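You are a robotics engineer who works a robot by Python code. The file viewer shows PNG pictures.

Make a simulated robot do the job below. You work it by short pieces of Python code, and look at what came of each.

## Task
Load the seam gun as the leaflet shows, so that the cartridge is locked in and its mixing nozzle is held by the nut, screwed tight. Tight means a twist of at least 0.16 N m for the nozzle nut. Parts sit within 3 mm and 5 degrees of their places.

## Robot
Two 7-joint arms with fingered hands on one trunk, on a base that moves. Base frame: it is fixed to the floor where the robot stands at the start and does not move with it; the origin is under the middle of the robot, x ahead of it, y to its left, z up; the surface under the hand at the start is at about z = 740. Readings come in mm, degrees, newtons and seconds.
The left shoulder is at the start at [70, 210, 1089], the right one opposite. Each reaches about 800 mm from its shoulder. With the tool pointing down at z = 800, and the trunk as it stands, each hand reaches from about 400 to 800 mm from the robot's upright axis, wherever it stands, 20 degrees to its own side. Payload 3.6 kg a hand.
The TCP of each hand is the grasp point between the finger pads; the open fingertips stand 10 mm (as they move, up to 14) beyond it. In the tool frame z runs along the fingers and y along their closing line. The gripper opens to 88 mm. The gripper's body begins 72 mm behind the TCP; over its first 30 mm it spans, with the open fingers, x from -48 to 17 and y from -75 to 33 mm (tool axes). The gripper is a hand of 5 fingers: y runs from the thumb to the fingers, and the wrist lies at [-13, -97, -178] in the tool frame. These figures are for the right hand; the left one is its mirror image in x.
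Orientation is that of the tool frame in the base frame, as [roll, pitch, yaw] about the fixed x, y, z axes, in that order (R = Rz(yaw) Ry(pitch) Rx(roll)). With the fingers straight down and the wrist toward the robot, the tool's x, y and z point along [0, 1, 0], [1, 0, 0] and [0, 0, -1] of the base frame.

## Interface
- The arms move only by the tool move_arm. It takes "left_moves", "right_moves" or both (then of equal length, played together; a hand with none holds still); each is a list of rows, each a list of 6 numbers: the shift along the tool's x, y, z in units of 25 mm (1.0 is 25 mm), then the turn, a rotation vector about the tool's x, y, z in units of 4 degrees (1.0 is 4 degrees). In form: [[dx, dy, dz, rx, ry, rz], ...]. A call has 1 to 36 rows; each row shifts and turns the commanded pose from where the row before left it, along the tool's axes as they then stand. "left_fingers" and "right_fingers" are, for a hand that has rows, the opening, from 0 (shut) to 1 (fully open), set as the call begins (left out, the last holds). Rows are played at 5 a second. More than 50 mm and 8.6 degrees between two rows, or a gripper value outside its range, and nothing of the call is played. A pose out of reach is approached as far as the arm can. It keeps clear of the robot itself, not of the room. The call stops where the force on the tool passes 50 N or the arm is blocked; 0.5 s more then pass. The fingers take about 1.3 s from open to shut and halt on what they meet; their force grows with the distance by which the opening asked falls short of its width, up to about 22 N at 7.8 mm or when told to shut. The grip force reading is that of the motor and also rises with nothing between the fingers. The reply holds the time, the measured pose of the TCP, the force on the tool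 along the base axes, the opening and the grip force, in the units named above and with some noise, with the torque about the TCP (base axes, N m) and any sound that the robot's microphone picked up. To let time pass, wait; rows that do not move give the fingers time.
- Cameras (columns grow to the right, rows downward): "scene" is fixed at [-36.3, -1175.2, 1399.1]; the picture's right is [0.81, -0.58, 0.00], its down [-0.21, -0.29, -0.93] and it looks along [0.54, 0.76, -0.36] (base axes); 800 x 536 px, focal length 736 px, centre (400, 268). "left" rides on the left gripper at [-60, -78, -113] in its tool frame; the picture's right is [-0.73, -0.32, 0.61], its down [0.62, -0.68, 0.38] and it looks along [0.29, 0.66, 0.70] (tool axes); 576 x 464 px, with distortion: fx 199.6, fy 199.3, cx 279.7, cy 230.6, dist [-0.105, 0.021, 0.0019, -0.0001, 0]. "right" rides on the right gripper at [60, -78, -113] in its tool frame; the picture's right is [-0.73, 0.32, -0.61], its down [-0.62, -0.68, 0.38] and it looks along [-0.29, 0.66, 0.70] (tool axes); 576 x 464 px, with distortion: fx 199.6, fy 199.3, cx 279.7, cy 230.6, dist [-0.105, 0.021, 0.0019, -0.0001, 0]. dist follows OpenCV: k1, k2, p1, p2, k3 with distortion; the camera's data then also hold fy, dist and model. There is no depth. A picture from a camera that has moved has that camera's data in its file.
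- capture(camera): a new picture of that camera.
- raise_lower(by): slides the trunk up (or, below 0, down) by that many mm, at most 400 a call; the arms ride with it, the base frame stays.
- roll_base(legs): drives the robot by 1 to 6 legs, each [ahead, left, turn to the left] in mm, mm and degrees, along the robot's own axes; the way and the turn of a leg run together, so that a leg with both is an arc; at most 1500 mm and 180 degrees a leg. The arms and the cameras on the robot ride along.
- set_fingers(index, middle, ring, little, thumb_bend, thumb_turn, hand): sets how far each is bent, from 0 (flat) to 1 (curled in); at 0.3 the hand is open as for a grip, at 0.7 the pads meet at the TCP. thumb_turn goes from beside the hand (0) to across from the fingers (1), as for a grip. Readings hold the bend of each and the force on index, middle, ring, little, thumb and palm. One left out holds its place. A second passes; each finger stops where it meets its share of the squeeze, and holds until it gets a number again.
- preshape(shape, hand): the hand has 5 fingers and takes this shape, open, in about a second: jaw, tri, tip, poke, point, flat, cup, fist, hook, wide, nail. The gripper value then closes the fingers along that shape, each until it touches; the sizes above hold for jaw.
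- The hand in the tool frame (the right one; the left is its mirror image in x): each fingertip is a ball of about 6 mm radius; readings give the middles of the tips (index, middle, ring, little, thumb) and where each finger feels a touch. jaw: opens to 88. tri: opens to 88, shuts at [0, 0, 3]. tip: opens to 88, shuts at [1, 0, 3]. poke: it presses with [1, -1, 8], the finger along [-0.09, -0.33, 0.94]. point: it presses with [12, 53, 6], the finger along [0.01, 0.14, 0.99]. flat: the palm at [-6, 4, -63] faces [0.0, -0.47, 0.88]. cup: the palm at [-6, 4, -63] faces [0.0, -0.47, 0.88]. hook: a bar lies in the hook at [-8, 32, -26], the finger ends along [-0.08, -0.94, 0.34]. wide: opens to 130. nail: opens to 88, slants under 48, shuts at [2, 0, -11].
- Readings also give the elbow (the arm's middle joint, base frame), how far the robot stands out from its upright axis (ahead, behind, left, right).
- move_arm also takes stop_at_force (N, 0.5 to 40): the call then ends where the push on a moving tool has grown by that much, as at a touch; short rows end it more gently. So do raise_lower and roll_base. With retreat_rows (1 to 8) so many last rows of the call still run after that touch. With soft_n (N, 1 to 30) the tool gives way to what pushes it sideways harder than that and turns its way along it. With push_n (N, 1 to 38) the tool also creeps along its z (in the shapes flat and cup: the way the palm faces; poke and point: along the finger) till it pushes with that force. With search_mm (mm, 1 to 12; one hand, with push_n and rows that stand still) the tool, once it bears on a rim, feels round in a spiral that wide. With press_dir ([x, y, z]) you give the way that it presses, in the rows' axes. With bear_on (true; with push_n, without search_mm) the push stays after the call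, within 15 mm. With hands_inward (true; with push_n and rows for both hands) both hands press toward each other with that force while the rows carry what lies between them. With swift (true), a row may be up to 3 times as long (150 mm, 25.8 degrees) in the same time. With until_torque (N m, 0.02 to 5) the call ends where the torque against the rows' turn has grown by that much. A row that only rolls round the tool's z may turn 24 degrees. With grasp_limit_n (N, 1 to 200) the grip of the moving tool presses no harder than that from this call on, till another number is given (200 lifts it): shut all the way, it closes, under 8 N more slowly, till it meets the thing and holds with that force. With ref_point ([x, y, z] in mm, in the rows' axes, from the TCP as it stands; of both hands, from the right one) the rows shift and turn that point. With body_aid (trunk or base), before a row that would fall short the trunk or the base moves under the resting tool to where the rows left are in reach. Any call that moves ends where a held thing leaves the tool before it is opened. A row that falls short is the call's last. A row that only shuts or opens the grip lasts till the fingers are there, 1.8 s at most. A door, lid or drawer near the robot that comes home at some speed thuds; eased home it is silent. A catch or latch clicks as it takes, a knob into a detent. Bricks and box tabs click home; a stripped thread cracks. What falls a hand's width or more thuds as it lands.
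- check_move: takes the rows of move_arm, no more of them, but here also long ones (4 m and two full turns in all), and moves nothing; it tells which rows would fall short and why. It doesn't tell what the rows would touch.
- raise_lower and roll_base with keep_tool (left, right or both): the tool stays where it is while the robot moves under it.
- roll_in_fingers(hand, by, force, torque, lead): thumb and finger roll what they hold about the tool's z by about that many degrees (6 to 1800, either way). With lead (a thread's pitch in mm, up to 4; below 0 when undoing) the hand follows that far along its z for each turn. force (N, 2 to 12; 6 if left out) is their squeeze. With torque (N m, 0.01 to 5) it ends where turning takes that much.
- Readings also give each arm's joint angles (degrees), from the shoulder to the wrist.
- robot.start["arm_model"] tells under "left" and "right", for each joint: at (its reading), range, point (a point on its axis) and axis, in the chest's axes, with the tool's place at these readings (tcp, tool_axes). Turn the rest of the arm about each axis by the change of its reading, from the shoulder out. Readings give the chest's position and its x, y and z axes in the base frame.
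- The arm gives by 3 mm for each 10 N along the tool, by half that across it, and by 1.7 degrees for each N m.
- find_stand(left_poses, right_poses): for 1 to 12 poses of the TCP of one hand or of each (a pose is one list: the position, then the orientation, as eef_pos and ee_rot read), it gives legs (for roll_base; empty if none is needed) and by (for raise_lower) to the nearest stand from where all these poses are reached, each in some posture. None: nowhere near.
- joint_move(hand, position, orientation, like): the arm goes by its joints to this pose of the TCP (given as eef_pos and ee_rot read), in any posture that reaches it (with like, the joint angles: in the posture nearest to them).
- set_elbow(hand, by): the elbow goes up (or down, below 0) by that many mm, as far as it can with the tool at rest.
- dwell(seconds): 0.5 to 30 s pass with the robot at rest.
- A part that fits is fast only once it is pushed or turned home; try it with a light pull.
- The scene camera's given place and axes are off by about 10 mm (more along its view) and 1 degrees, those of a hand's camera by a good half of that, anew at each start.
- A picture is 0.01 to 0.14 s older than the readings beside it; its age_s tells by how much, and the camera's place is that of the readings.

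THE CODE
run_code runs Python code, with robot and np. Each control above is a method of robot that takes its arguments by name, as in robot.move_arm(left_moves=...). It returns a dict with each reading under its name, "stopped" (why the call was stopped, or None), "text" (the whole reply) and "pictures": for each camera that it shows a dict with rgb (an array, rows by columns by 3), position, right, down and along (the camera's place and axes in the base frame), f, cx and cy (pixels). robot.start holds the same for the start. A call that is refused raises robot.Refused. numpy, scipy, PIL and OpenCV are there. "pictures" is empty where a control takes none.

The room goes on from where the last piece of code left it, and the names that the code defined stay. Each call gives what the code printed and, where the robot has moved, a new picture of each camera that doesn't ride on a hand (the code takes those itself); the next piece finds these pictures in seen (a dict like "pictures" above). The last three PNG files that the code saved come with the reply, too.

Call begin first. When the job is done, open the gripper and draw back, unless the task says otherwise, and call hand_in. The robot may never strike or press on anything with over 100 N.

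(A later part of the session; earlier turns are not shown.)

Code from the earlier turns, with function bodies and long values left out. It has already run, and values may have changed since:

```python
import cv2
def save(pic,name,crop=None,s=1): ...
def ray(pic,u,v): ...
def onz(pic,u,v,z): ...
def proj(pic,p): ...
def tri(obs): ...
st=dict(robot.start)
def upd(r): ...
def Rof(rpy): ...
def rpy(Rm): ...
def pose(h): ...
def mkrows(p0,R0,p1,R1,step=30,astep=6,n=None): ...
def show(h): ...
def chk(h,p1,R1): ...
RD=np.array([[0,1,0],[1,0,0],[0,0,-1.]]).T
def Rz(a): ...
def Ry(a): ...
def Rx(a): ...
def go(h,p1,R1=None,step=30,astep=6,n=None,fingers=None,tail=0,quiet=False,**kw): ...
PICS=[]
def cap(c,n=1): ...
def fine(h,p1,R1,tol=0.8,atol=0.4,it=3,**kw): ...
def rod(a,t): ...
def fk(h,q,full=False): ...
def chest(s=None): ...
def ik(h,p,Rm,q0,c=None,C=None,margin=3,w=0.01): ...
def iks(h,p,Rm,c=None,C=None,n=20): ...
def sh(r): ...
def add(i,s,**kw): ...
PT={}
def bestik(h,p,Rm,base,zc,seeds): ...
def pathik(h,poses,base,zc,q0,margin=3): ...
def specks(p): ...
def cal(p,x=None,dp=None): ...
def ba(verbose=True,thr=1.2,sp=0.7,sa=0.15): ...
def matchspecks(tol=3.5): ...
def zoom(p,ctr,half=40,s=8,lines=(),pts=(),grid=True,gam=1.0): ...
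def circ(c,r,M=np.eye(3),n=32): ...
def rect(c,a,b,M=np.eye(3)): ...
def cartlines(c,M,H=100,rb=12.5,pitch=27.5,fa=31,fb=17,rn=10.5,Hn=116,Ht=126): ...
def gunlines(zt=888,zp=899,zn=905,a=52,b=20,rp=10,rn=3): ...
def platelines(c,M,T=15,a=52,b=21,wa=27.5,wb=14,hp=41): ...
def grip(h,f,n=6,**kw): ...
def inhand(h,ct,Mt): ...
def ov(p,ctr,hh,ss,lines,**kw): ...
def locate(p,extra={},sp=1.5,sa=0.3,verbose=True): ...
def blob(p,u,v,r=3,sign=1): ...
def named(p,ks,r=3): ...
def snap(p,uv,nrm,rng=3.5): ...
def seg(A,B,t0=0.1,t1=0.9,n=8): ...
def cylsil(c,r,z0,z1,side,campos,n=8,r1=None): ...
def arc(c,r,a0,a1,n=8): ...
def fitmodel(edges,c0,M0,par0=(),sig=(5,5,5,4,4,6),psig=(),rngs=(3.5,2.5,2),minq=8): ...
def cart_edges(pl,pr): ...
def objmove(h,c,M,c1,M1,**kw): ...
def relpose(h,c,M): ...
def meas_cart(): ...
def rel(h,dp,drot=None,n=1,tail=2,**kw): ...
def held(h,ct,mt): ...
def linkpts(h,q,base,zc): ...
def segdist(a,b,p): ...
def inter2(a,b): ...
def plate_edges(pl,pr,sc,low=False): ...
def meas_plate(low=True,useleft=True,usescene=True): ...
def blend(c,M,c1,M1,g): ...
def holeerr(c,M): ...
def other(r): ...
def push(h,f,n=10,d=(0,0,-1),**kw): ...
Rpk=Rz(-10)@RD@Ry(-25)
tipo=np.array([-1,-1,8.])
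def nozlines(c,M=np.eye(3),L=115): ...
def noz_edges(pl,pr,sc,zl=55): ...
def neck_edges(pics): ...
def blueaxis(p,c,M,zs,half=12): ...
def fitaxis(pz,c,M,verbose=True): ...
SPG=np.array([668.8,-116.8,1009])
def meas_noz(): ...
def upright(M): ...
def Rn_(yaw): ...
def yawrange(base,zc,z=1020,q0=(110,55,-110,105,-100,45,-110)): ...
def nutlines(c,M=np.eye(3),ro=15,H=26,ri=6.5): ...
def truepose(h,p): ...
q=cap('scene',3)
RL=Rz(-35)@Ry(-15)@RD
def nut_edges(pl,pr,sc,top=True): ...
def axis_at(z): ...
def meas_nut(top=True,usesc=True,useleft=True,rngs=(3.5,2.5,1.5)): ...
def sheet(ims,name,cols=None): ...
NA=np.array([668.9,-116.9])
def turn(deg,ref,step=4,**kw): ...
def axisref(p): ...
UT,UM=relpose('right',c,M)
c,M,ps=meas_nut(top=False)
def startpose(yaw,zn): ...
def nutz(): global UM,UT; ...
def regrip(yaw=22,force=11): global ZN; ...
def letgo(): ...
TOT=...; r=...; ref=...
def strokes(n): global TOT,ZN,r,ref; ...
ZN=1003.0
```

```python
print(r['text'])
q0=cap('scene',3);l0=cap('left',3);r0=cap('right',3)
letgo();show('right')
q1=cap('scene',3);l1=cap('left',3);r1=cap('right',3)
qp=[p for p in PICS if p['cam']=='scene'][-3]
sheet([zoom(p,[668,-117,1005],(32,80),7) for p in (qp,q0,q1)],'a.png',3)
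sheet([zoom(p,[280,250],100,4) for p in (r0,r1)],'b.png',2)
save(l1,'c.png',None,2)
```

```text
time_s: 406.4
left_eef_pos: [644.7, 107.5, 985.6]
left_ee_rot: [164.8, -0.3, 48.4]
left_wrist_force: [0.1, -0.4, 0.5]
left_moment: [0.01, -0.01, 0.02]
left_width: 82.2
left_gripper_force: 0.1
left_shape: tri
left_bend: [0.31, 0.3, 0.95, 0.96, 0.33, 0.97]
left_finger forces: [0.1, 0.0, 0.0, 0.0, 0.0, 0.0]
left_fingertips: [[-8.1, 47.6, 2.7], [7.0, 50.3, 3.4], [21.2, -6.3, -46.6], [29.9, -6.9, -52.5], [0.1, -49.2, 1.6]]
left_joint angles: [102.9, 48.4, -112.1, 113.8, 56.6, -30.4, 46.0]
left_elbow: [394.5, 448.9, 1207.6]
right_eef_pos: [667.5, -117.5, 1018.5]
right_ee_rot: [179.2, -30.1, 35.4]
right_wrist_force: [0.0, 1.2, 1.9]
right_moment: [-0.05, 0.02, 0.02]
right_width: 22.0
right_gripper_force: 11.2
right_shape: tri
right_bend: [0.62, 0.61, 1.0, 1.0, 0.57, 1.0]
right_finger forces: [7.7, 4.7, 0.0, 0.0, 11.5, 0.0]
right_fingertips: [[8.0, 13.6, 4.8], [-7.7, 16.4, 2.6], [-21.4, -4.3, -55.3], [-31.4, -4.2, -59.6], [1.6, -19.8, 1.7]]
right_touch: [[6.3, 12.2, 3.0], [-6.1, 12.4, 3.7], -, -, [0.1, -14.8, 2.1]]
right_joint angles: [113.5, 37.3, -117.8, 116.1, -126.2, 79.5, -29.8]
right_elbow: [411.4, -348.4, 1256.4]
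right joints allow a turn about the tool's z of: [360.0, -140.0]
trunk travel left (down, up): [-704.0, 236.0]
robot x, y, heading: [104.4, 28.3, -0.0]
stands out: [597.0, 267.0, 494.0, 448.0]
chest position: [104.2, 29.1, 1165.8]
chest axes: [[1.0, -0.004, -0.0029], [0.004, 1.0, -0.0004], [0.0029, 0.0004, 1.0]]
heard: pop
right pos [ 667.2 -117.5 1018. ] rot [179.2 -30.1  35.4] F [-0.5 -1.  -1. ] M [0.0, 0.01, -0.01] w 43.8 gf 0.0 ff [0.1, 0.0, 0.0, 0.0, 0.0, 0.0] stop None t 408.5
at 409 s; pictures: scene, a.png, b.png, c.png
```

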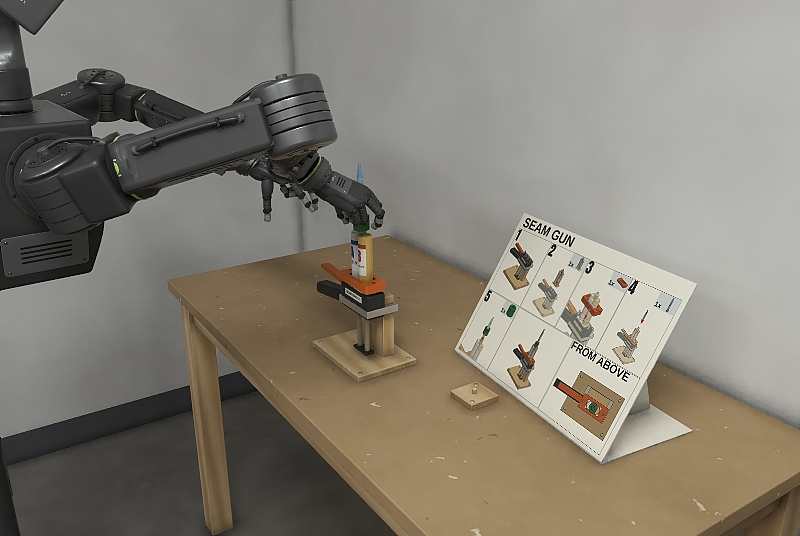

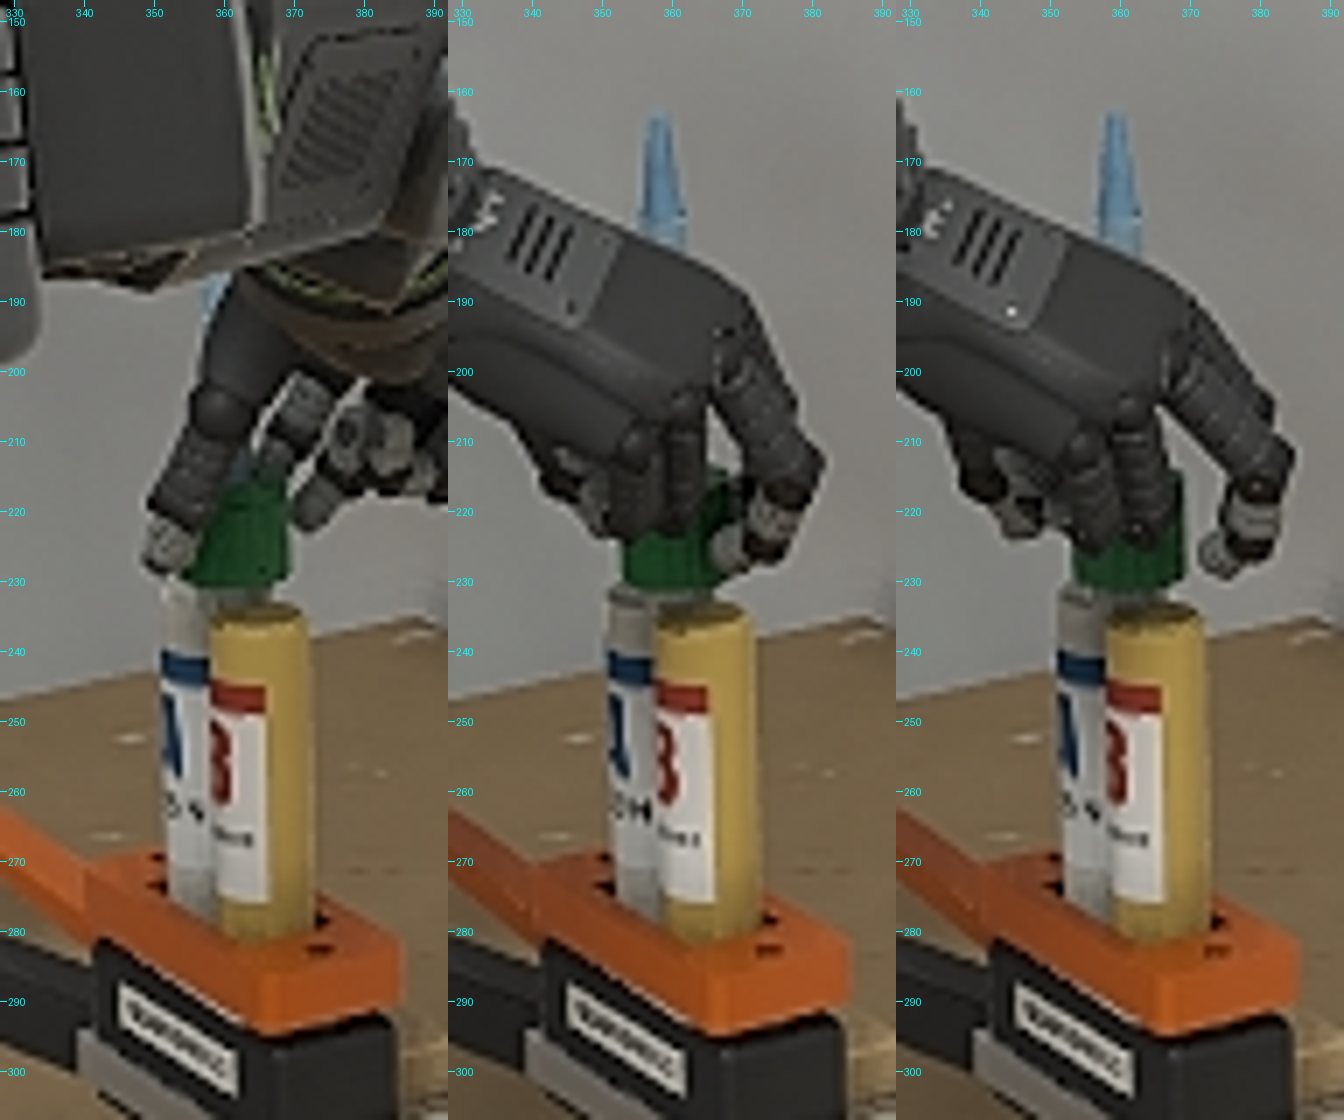

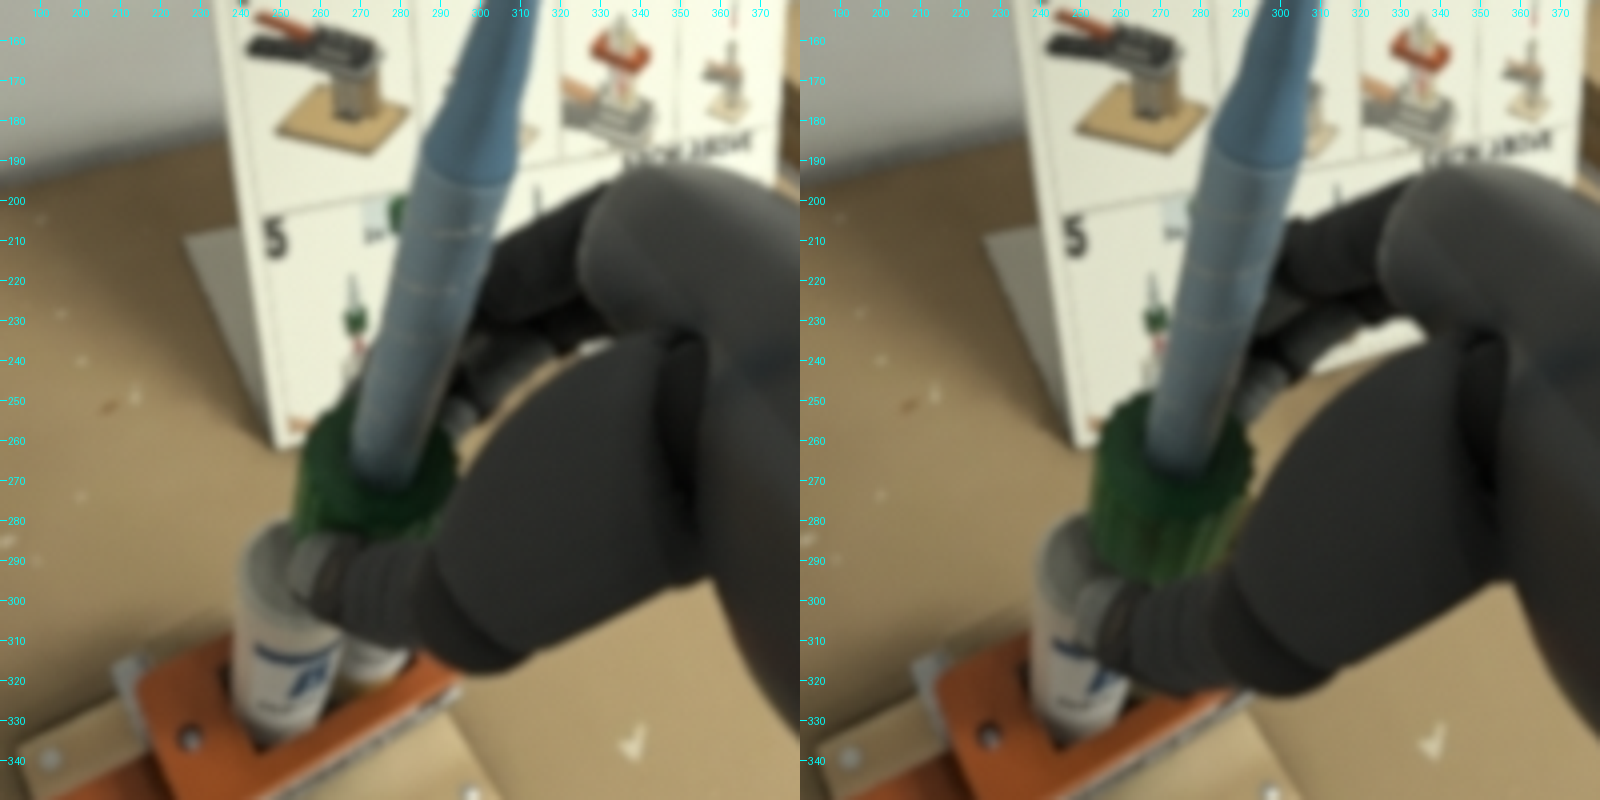

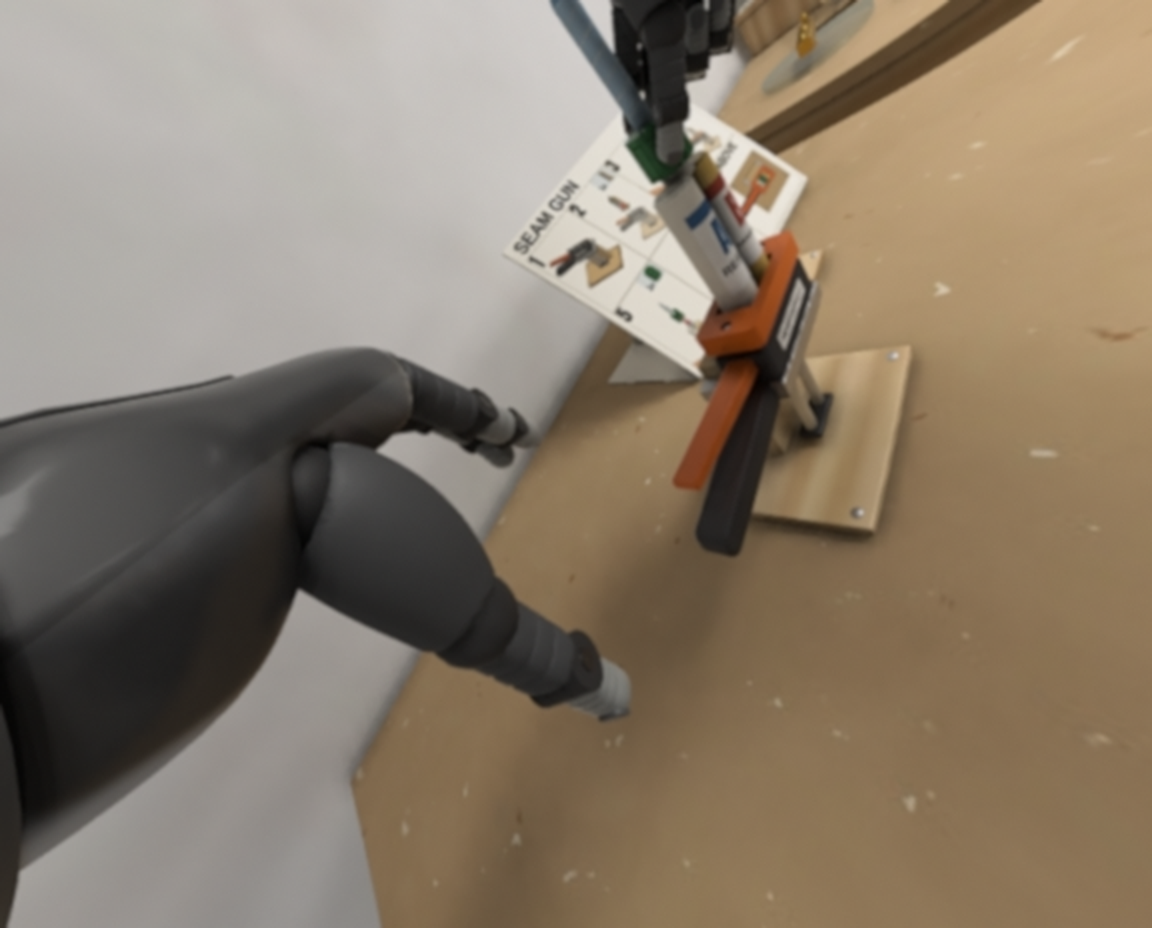

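```python
def shift(a,b,box):
    x0,y0,x1,y1=box
    A=cv2.cvtColor(a['rgb'],cv2.COLOR_RGB2LAB)[...,1].astype(np.float32)[y0:y1,x0:x1];B=cv2.cvtColor(b['rgb'],cv2.COLOR_RGB2LAB)[...,1].astype(np.float32)[y0:y1,x0:x1]
    A=cv2.GaussianBlur(A,(0,0),0.8);B=cv2.GaussianBlur(B,(0,0),0.8)
    W=np.eye(2,3,dtype=np.float32)
    try: cc,W=cv2.findTransformECC(A,B,W,cv2.MOTION_TRANSLATION,(3,100,1e-6),None,1)
    except Exception as e: return None
    return W[:,2].round(2).tolist()
SC=[p for p in PICS if p['cam']=='scene']
refp=[p for p in SC if p['st']['time_s']>245][0]
for p in SC:
    if p['st']['time_s']>170: print(p['id'],p['st']['time_s'],'plate R',shift(refp,p,(360,276,392,300)),'plate L',shift(refp,p,(336,266,356,290)),'cart',shift(refp,p,(352,240,378,270)))
r=go('right',*startpose(-5,1001.5),astep=5,tail=1);other(r)
p0,R0=pose('right')
r=rel('right',Rz(-5)@np.array([0,-70,15]),n=8,tail=0,stop_at_force=3);other(r)
r=go('right',[600,-330,1130],RD,step=20,tail=1);other(r)
r=go('left',[641,47,1010],RL,step=15,tail=2);other(r)
ps=[cap('left',3),cap('scene',4)]
locate(ps[0],named(ps[0],['A','B'],3),verbose=False)
zc2,zM2=fitaxis([(ps[0],np.arange(26,84,4)),(ps[1],np.arange(26,104,4))],SPG,np.eye(3))
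sheet([zoom(p,[668,-117,1005],(32,80),7) for p in (refp,ps[1])],'a.png',2)
save(ps[0],'b.png',None,2)
```

```text
999999552965164]
90 183.3 plate R [-0.0, 0.009999999776482582] plate L [0.05999999865889549, -0.009999999776482582] cart [0.019999999552965164, -0.03999999910593033]
93 201.9 plate R [-0.9599999785423279, 0.7400000095367432] plate L [0.38999998569488525, 0.28999999165534973] cart None
95 205.5 plate R [-0.8700000047683716, 0.7099999785423279] plate L [0.029999999329447746, -0.029999999329447746] cart None
97 208.2 plate R [-0.09000000357627869, -0.03999999910593033] plate L [0.07000000029802322, -0.05000000074505806] cart None
100 217.9 plate R [0.009999999776482582, 0.05000000074505806] plate L [-0.019999999552965164, 0.05999999865889549] cart [0.009999999776482582, -0.019999999552965164]
102 219.6 plate R [0.009999999776482582, 0.07000000029802322] plate L [0.44999998807907104, 0.3400000035762787] cart [0.019999999552965164, -0.009999999776482582]
104 220.4 plate R [0.05000000074505806, 0.05999999865889549] plate L [0.2199999988079071, 0.30000001192092896] cart [0.05000000074505806, -0.05000000074505806]
106 221.2 plate R [0.029999999329447746, 0.07000000029802322] plate L [-0.5899999737739563, -0.20000000298023224] cart [0.0, -0.05000000074505806]
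108 222.8 plate R [-0.009999999776482582, 0.029999999329447746] plate L [0.14000000059604645, 0.3400000035762787] cart [0.019999999552965164, -0.019999999552965164]
110 223.8 plate R [-0.0, 0.05000000074505806] plate L [-0.05000000074505806, 0.03999999910593033] cart [0.029999999329447746, -0.05000000074505806]
112 224.6 plate R [-0.009999999776482582, 0.05000000074505806] plate L [-0.009999999776482582, 0.11999999731779099] cart [-0.0, -0.009999999776482582]
114 226.3 plate R [0.009999999776482582, 0.05999999865889549] plate L [0.10000000149011612, 0.20000000298023224] cart [0.05999999865889549, -0.019999999552965164]
116 227.1 plate R [0.009999999776482582, 0.05000000074505806] plate L [-0.009999999776482582, 0.05999999865889549] cart [0.019999999552965164, -0.029999999329447746]
118 227.9 plate R [0.029999999329447746, 0.05999999865889549] plate L [-0.029999999329447746, 0.07000000029802322] cart [0.009999999776482582, -0.03999999910593033]
120 228.9 plate R [-0.03999999910593033, 0.05000000074505806] plate L [-0.029999999329447746, 0.11999999731779099] cart [0.029999999329447746, -0.029999999329447746]
122 230.7 plate R [0.05999999865889549, 0.05000000074505806] plate L [0.009999999776482582, -0.8199999928474426] cart [0.019999999552965164, -0.029999999329447746]
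124 232.2 plate R [0.019999999552965164, 0.03999999910593033] plate L [-0.009999999776482582, 0.09000000357627869] cart [-0.029999999329447746, 0.0]
126 234.7 plate R [0.009999999776482582, 0.05999999865889549] plate L [0.20000000298023224, 0.2199999988079071] cart [0.009999999776482582, -0.009999999776482582]
128 237.7 plate R [0.03999999910593033, 0.09000000357627869] plate L [0.0, 0.10000000149011612] cart [-0.0, -0.009999999776482582]
130 241.4 plate R [0.0, 0.03999999910593033] plate L [-0.27000001072883606, 0.029999999329447746] cart [0.03999999910593033, -0.05000000074505806]
132 247.4 plate R [0.0, -0.0] plate L [-0.0, -0.0] cart [-0.0, -0.0]
134 256.6 plate R [-0.03999999910593033, -0.05999999865889549] plate L [0.11999999731779099, -0.05000000074505806] cart [-0.019999999552965164, -0.05000000074505806]
136 260.7 plate R [-0.019999999552965164, -0.029999999329447746] plate L [-0.07000000029802322, -0.019999999552965164] cart [0.009999999776482582, -0.009999999776482582]
141 283.3 plate R [0.019999999552965164, 0.03999999910593033] plate L [0.009999999776482582, 0.05000000074505806] cart [0.009999999776482582, -0.0]
144 284.7 plate R [0.019999999552965164, 0.03999999910593033] plate L [0.03999999910593033, 0.10999999940395355] cart [0.05000000074505806, -0.05999999865889549]
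147 287.1 plate R [0.029999999329447746, 0.07000000029802322] plate L [-0.14000000059604645, 0.029999999329447746] cart [0.03999999910593033, -0.009999999776482582]
150 289.1 plate R [0.019999999552965164, 0.03999999910593033] plate L [-0.10000000149011612, 0.029999999329447746] cart [0.05999999865889549, -0.029999999329447746]
153 291.1 plate R [0.05000000074505806, 0.05999999865889549] plate L [0.05000000074505806, 0.14000000059604645] cart [0.0, -0.0]
156 293.0 plate R [0.09000000357627869, 0.09000000357627869] plate L [-0.12999999523162842, 0.019999999552965164] cart [0.03999999910593033, -0.029999999329447746]
159 296.6 plate R [0.09000000357627869, 0.10999999940395355] plate L [-0.05000000074505806, 0.07000000029802322] cart [0.0, -0.05999999865889549]
162 298.3 plate R [0.10000000149011612, 0.15000000596046448] plate L [-0.05000000074505806, 0.05999999865889549] cart [0.029999999329447746, -0.029999999329447746]
165 299.9 plate R [0.09000000357627869, 0.12999999523162842] plate L [-0.10000000149011612, 0.09000000357627869] cart None
168 304.4 plate R [0.07999999821186066, 0.12999999523162842] plate L [-0.009999999776482582, -0.009999999776482582] cart [0.03999999910593033, -0.05000000074505806]
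171 305.4 plate R [0.05000000074505806, 0.12999999523162842] plate L [-0.019999999552965164, -0.029999999329447746] cart [0.019999999552965164, -0.029999999329447746]
174 308.4 plate R [0.09000000357627869, 0.1599999964237213] plate L [-0.03999999910593033, -0.07000000029802322] cart [-0.7200000286102295, -0.05999999865889549]
177 311.0 plate R [-0.009999999776482582, 0.05999999865889549] plate L [0.10999999940395355, 0.3100000023841858] cart [-0.7099999785423279, -0.03999999910593033]
180 314.0 plate R [-0.029999999329447746, 0.009999999776482582] plate L [0.5600000023841858, 0.46000000834465027] cart [-0.8500000238418579, 0.029999999329447746]
183 316.2 plate R [-0.09000000357627869, 0.05000000074505806] plate L [0.9800000190734863, 0.7599999904632568] cart [-0.5899999737739563, -0.05000000074505806]
186 320.5 plate R [0.019999999552965164, 0.10999999940395355] plate L [-0.019999999552965164, -0.05000000074505806] cart [-0.6000000238418579, -0.07000000029802322]
190 333.7 plate R [-0.009999999776482582, 0.09000000357627869] plate L [0.009999999776482582, -0.05000000074505806] cart [-0.5899999737739563, -0.05000000074505806]
194 347.2 plate R [0.05999999865889549, 0.07000000029802322] plate L [-0.019999999552965164, -0.05999999865889549] cart [-0.6600000262260437, -0.07999999821186066]
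198 360.6 plate R [0.009999999776482582, 0.07000000029802322] plate L [-0.019999999552965164, -0.07999999821186066] cart [-0.6700000166893005, -0.07999999821186066]
202 373.5 plate R [0.05999999865889549, 0.09000000357627869] plate L [0.33000001311302185, 0.17000000178813934] cart [-0.6299999952316284, -0.10000000149011612]
206 386.1 plate R [0.03999999910593033, 0.10999999940395355] plate L [0.33000001311302185, 0.1599999964237213] cart [-0.6000000238418579, -0.07000000029802322]
209 398.6 plate R [0.05000000074505806, 0.10000000149011612] plate L [0.07999999821186066, -0.029999999329447746] cart None
211 406.4 plate R [0.029999999329447746, 0.07999999821186066] plate L [-0.2199999988079071, 0.20999999344348907] cart [-0.8999999761581421, 0.019999999552965164]
214 408.5 plate R [0.17000000178813934, 0.23000000417232513] plate L [1.2100000381469727, 0.8399999737739563] cart [-0.550000011920929, -0.09000000357627869]
right pos [ 670.4 -118.8 1020.8] rot [179.8 -30.3  85.5] F [ 0.6  0.4 -0.2] M [0.01, 0.02, -0.04] w 43.8 gf 0.1 ff [0.1, 0.0, 0.0, 0.1, 0.1, 0.0] stop None t 411.3
[]
right pos [ 663.2 -188.2 1036.4] rot [-179.8  -29.9   85.3] F [0.1 0.  0.5] M [-0.04, -0.01, 0.01] w 43.8 gf 0.1 ff [0.1, 0.0, 0.1, 0.0, 0.0, 0.0] stop None t 414.8
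[]
right pos [ 600.6 -328.9 1128.6] rot [-179.9   -0.2   89.7] F [-0.2  0.5 -0.2] M [-0.01, -0.01, 0.0] w 43.8 gf 0.1 ff [0.1, 0.0, 0.0, 0.1, 0.0, 0.0] stop None t 418.2
[]
left pos [ 643.6   48.6 1010.4] rot [165.   -0.2  55. ] F [-0.5  0.5 -0.7] M [0.01, -0.03, -0.02] w 82.2 gf 0.2 ff [0.1, 0.0, 0.0, 0.1, 0.0, 0.1] stop None t 420.3
[]
axis base [668.63, -117.12, 1009.0] lean deg [-0.27, 0.64] rms 0.16 w [np.float64(11.5), np.float64(13.1)]
at 420 s; pictures: scene, a.png, b.png
```

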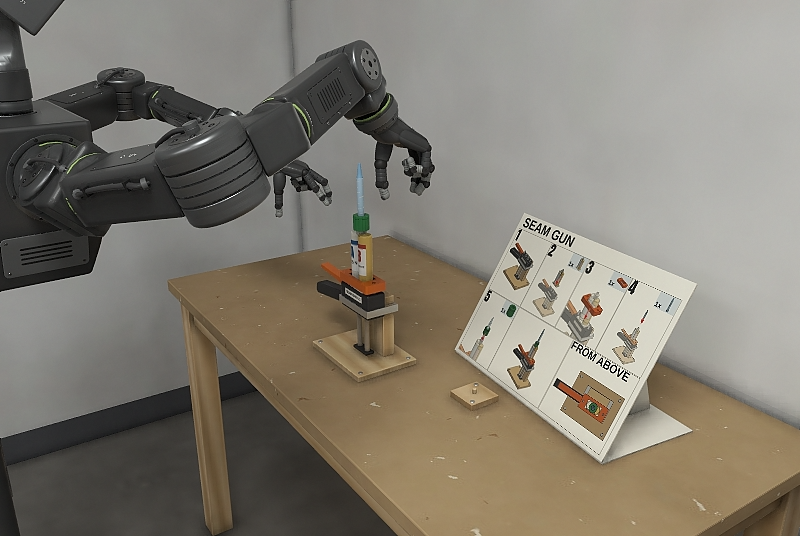

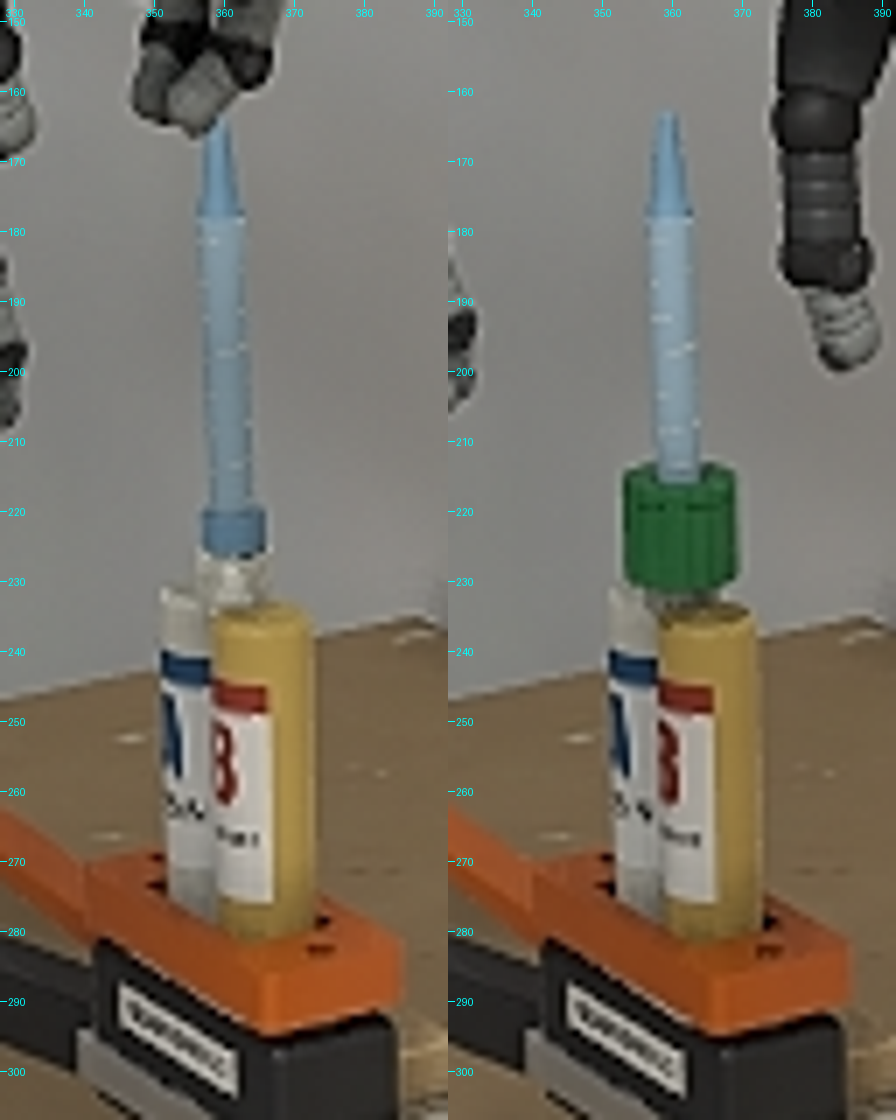

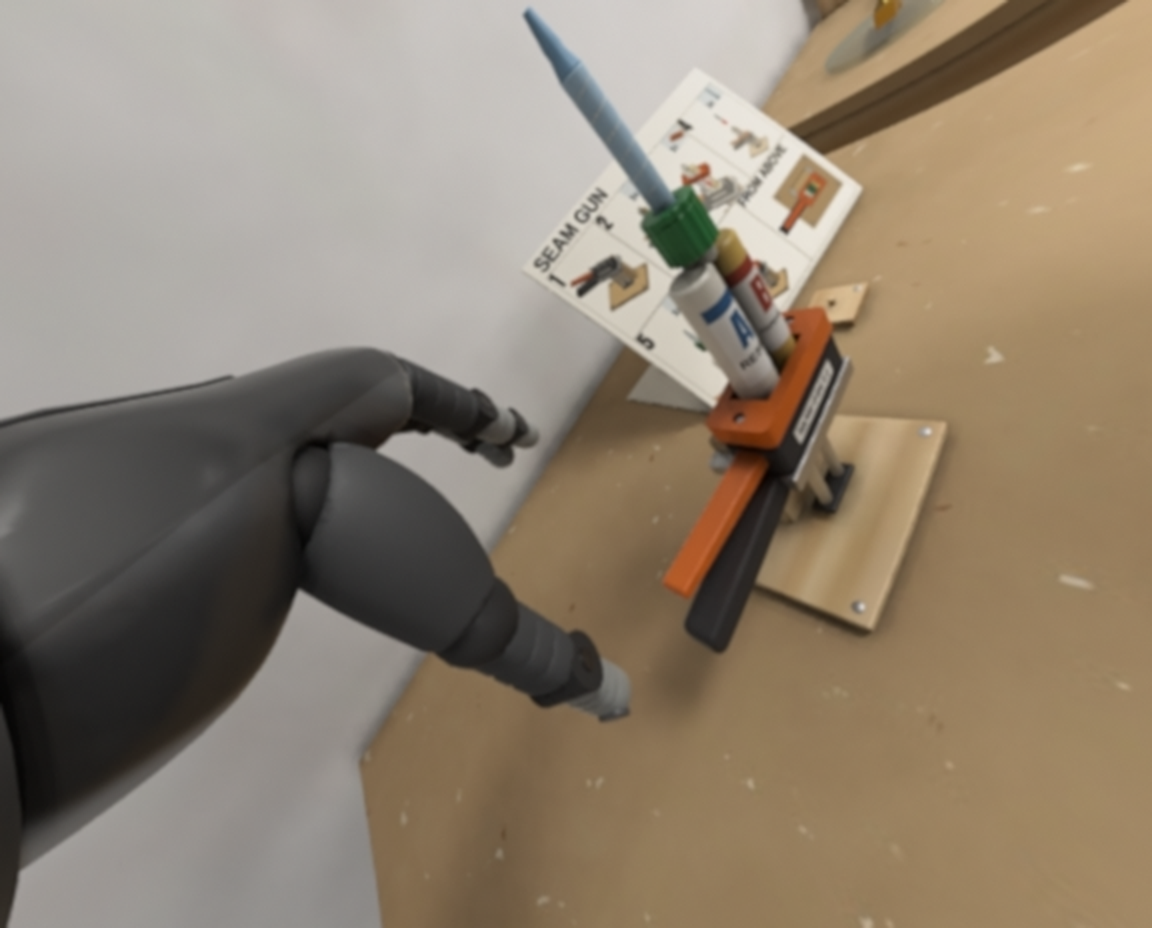

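```python
def other(r):
    l=[l for l in r['text'].split('\n') if not l.startswith(('left_','right_','trunk','robot x','stands','chest','time','left joints','right joints'))]
    if l: print('   >>',l)
r=upd(robot.preshape(shape='poke',hand='left'))
tgt=np.array([671.2,-75,909.2])
r=go('left',tgt+[0,45,60]-Rpk@tipo,Rpk,step=15,tail=1);other(r)
r=go('left',tgt+[0,2,10]-Rpk@tipo,Rpk,step=8,tail=1,stop_at_force=3);other(r)
p0,R0=pose('left');tp=p0+np.array(st['left_fingertips'][0])@R0.T;print(tp)
r=rel('left',[671.2-tp[0],-75.5-tp[1],-14],n=12,tail=0,stop_at_force=3);other(r)
r=push('left',12,10,bear_on=True)
p0,R0=pose('left');print(p0+np.array(st['left_fingertips'][0])@R0.T)
p=cap('left',3);save(p,'a.png',None,2)
```

```text
left pos [669.3 -27.1 976.8] rot [-179.8   25.2   80.1] F [-0.7 -0.5  0.1] M [-0.01, 0.0, -0.01] w 0.0 gf 0.2 ff [0.1, 0.0, 0.1, 0.0, 0.0, 0.0] stop None t 424.0
left pos [675.2 -67.5 927.1] rot [-179.8   25.1   80.1] F [0.5 0.2 0.4] M [0.01, 0.0, 0.0] w 0.0 gf 0.1 ff [0.0, 0.0, 0.1, 0.1, 0.0, 0.0] stop None t 427.1
[674.3 -70.  926. ]
left pos [673.6 -73.2 917.4] rot [-179.8   25.2   80. ] F [-1.9  0.5  1. ] M [0.0, 0.01, 0.02] w 0.0 gf 0.0 ff [1.4, 0.0, 0.1, 0.1, 0.1, 0.0] stop stopped in row 11 (left hand): the force on the tool changed by as much as was asked; the commanded pose now lies on the row's line, as far along as the tool got t 429.8
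   >> ['heard: snap', "stopped in row 11 (left hand): the force on the tool changed by as much as was asked; the commanded pose now lies on the row's line, as far along as the tool got"]
left pos [673.3 -72.8 917.5] rot [179.8  25.6  79.8] F [-1.   0.7 14. ] M [-0.11, 0.01, -0.01] w 0.0 gf 0.0 ff [14.2, 0.0, 0.0, 0.0, 0.1, 0.0] stop None t 432.0
mean [-0.68, 0.25, 11.12]
[671.5 -75.5 916.1]
at 432 s; pictures: scene, a.png
```

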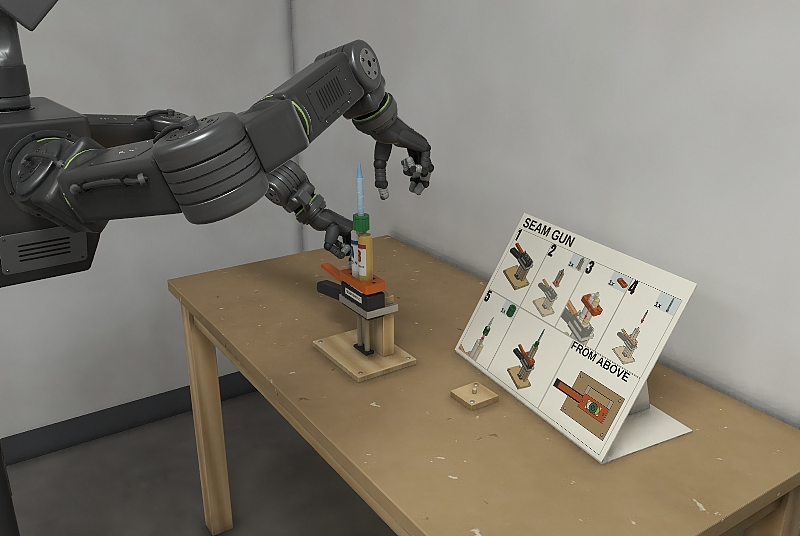

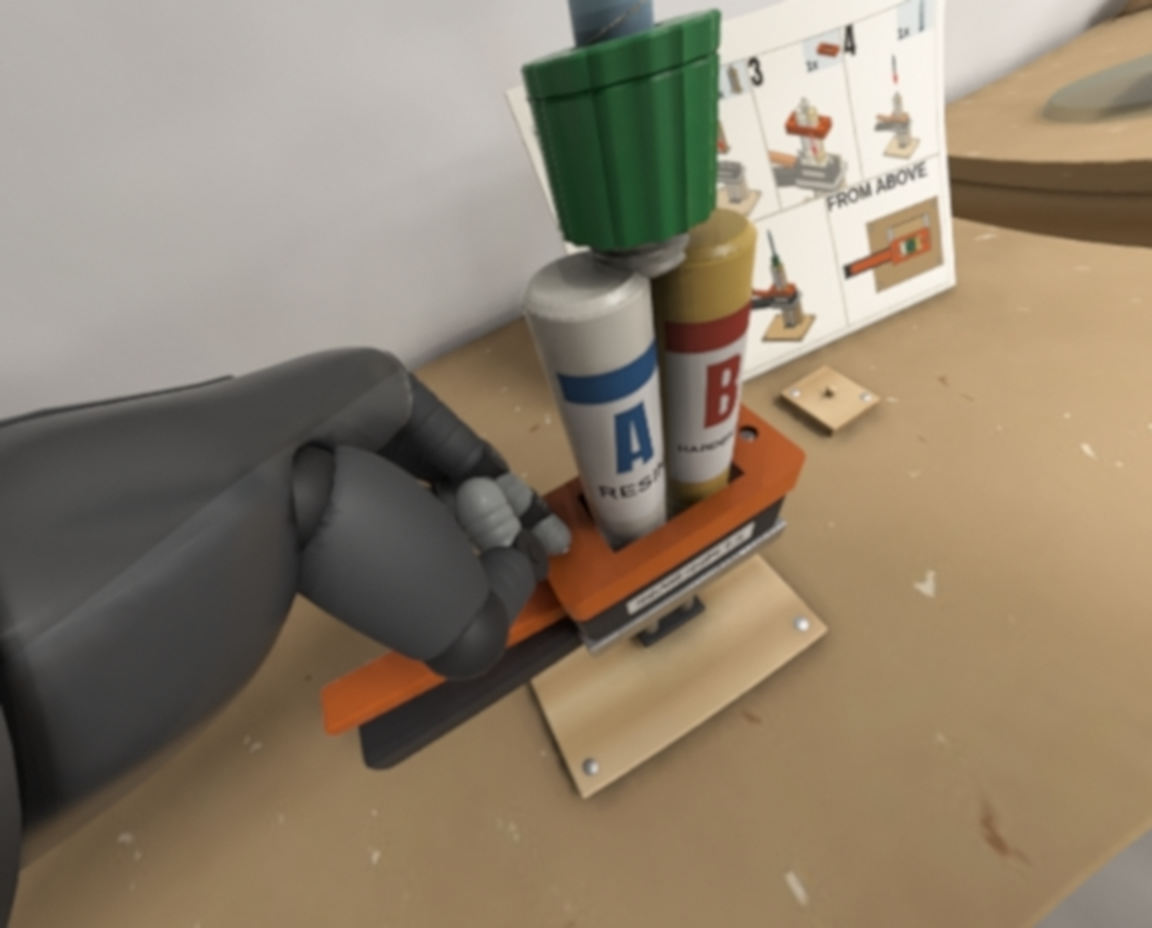

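```python
r=rel('left',[0,40,60],n=6,tail=0);other(r)
Rh=Rz(-72)@Ry(-40)@RD
tipc=np.array([-1.8,0.2,2.9])
tc=np.array([671.3,-73.5,915.5])
r=go('left',tc+[-5,45,60]-Rh@tipc,Rh,step=15,astep=5,tail=1);other(r);print(st['left_joint angles'])
r=go('left',tc+[0,6,14]-Rh@tipc,Rh,step=8,tail=2,stop_at_force=3);other(r)
p=cap('left',3);save(p,'a.png',None,2);locate(p,named(p,['A','B'],3))
def truepose(h,p):
    p0,R0=np.array(p['st'][h+'_eef_pos']),Rof(p['st'][h+'_ee_rot']);c=cal(p);c0=cal(p,None,np.zeros(6))
    D=np.array([c['right'],c['down'],c['along']]).T@np.array([c0['right'],c0['down'],c0['along']])
    return c['position']+D@(p0-c0['position']),D@R0
p0,R0=truepose('left',p);tp=p0+R0@tipc;print(tp)
q=cap('scene',3);zoom(q,[668,-80,950],60,8).save('b.png')
```

```text
left pos [672.9 -33.  968.1] rot [-179.8   25.2   80.1] F [ 0.6 -0.2 -0.8] M [-0.04, 0.01, 0.01] w 0.0 gf 0.1 ff [0.0, 0.1, 0.1, 0.0, 0.1, 0.0] stop None t 433.8
left pos [668.2 -25.3 979.1] rot [140.3  -0.4  18.1] F [-0.3 -0.4  0.6] M [-0.01, -0.03, -0.01] w 0.0 gf 0.1 ff [0.0, 0.0, 0.0, 0.1, 0.0, 0.0] stop None t 436.9
[93.5, 29.8, -116.4, 88.8, 41.9, 17.5, 46.8]
left pos [673.5 -67.5 932.6] rot [140.    0.1  17.9] F [ 0.4 -1.6 -0.7] M [0.0, 0.02, 0.0] w 0.0 gf 0.1 ff [0.1, 0.0, 0.0, 0.0, 0.0, 0.0] stop None t 439.9
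Traceback (most recent call last):
  File "code83", line 8, in <module>
    p=cap('left',3);save(p,'a.png',None,2);locate(p,named(p,['A','B'],3))
                                                    ~~~~~^^^^^^^^^^^^^^^
  File "code24", line 27, in named
    return {k:blob(p,*proj(cal(p),PT[k])[0],r=r,sign=-1 if k in('nut','h1','h2') else 1) for k in ks}
              ~~~~^^^^^^^^^^^^^^^^^^^^^^^^^^^^^^^^^^^^^^^^^^^^^^^^^^^^^^^^^^^^^^^^^^^^^^
  File "code24", line 22, in blob
    x0,y0=int(round(u-0.5)),int(round(v-0.5));yy,xx=np.mgrid[y0-r-1:y0+r+2,x0-r-1:x0+r+2];w=g[yy,xx]
                                                                                            ~^^^^^^^
IndexError: index 529 is out of bounds for axis 0 with size 464
at 440 s; pictures: scene, a.png
```

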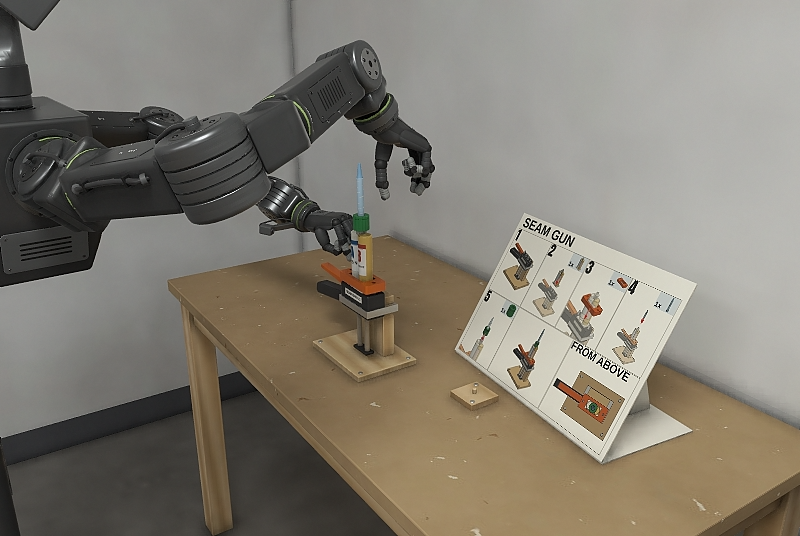

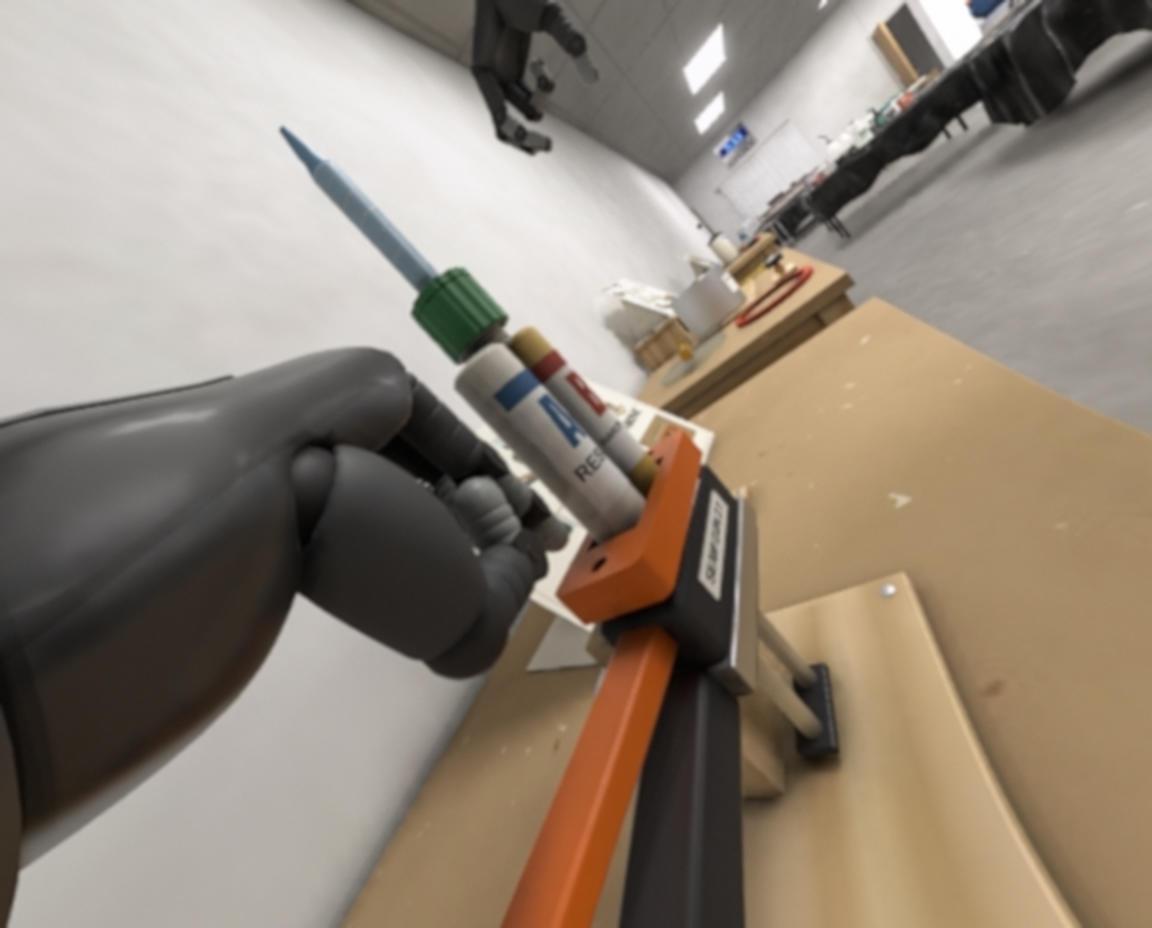

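```python
def named(p,ks,r=3):
    out={}
    for k in ks:
        c=cal(p)
        if (PT[k]-c['position'])@c['along']<0.45*np.linalg.norm(PT[k]-c['position']): continue
        u,v=proj(c,PT[k])[0]
        if 12<u<p['rgb'].shape[1]-12 and 12<v<p['rgb'].shape[0]-12: out[k]=blob(p,u,v,r=r,sign=-1 if k in('nut','h1','h2') else 1)
    return out
def truepose(h,p):
    p0,R0=np.array(p['st'][h+'_eef_pos']),Rof(p['st'][h+'_ee_rot']);c=cal(p);c0=cal(p,None,np.zeros(6))
    D=np.array([c['right'],c['down'],c['along']]).T@np.array([c0['right'],c0['down'],c0['along']])
    return c['position']+D@(p0-c0['position']),D@R0
locate(p,named(p,['A','B'],3))
p0,R0=truepose('left',p);tp=p0+R0@tipc;print(tp)
r=rel('left',[671.3-tp[0],-75-tp[1],-8],n=4,tail=1,stop_at_force=3);other(r)
r=rel('left',[0,0,-14],n=12,tail=0,stop_at_force=3);other(r)
r=push('left',16,12,bear_on=True)
p=cap('left',3);locate(p,named(p,['A','B'],3));p0,R0=truepose('left',p);print(p0+R0@np.array(st['left_fingertips'][0]),st['left_touch'])
zoom(p,[280,250],100,5).save('a.png')
```

```text
220 n 12 dp [-0.57, 0.05, 1.36, -0.04, 0.05, -0.05] rms 0.25
[673.5 -70.8 930.5]
left pos [671.2 -69.6 924.3] rot [140.    0.2  18.1] F [ 0.2  0.4 -0.3] M [-0.04, 0.02, 0.0] w 0.0 gf 0.2 ff [0.1, 0.0, 0.0, 0.1, 0.0, 0.1] stop None t 441.1
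left pos [671.6 -70.9 917.3] rot [140.    0.2  18.1] F [-0.5 -0.2  2. ] M [-0.01, 0.01, -0.04] w 0.0 gf 0.0 ff [1.4, 0.1, 0.1, 0.0, 0.0, 0.0] stop stopped in row 11 (left hand): the force on the tool changed by as much as was asked; the commanded pose now lies on the row's line, as far along as the tool got t 443.8
   >> ["stopped in row 11 (left hand): the force on the tool changed by as much as was asked; the commanded pose now lies on the row's line, as far along as the tool got"]
left pos [670.5 -70.6 913. ] rot [139.2   0.1  17.8] F [-0.3 -2.5 18.3] M [-0.15, -0.03, 0.01] w 0.0 gf 0.0 ff [20.6, 0.0, 0.1, 0.1, 0.1, 0.1] stop None t 446.8
mean [-0.74, 1.35, 13.57]
221 n 7 dp [-2.01, -0.96, 0.84, 0.06, 0.05, 0.03] rms 0.21
[671.2 -74.3 914.4] [[-2.8, 3.4, 7.1], None, None, None, None]
at 447 s; pictures: scene, a.png
```

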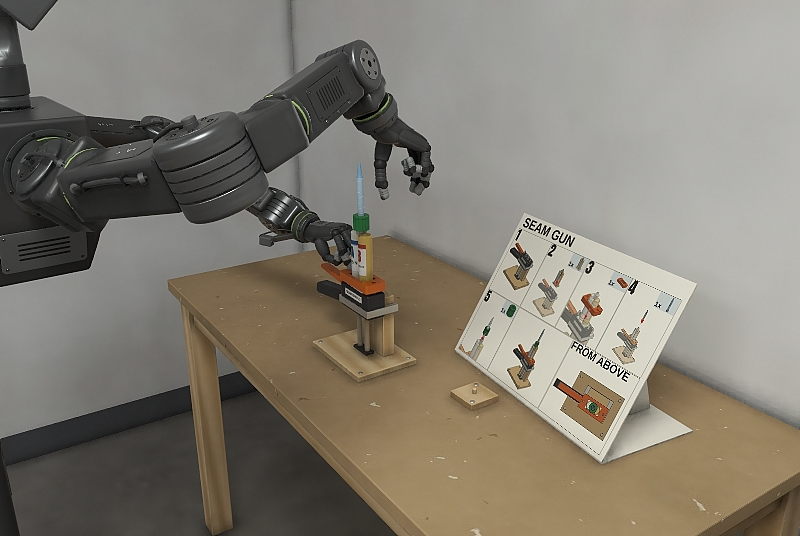

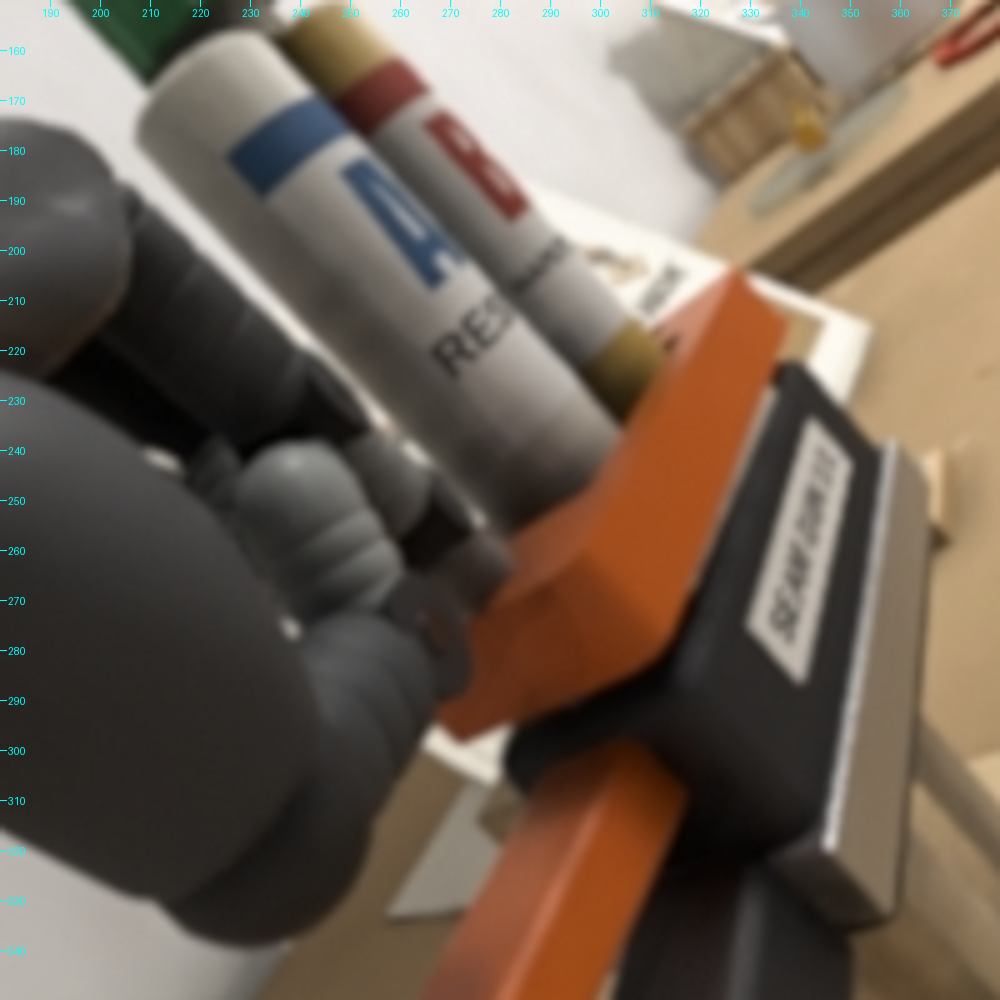

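```python
import inspect
print(ZN,TOT,NA)
show('left'); show('right')
```

```text
1001.9346466943675 642.8000000000001 [ 668.9 -116.9]
left pos [670.5 -70.6 913. ] rot [139.2   0.1  17.8] F [-0.3 -2.5 18.3] M [-0.15, -0.03, 0.01] w 0.0 gf 0.0 ff [20.6, 0.0, 0.1, 0.1, 0.1, 0.1] stop None t 446.8
right pos [ 600.  -330.2 1129.4] rot [-179.9   -0.2   89.5] F [-0.4  0.3  0.3] M [-0.01, -0.02, -0.02] w 43.8 gf 0.1 ff [0.0, 0.0, 0.1, 0.0, 0.0, 0.1] stop None t 446.8
at 447 s; pictures: none, as the robot has not moved
```

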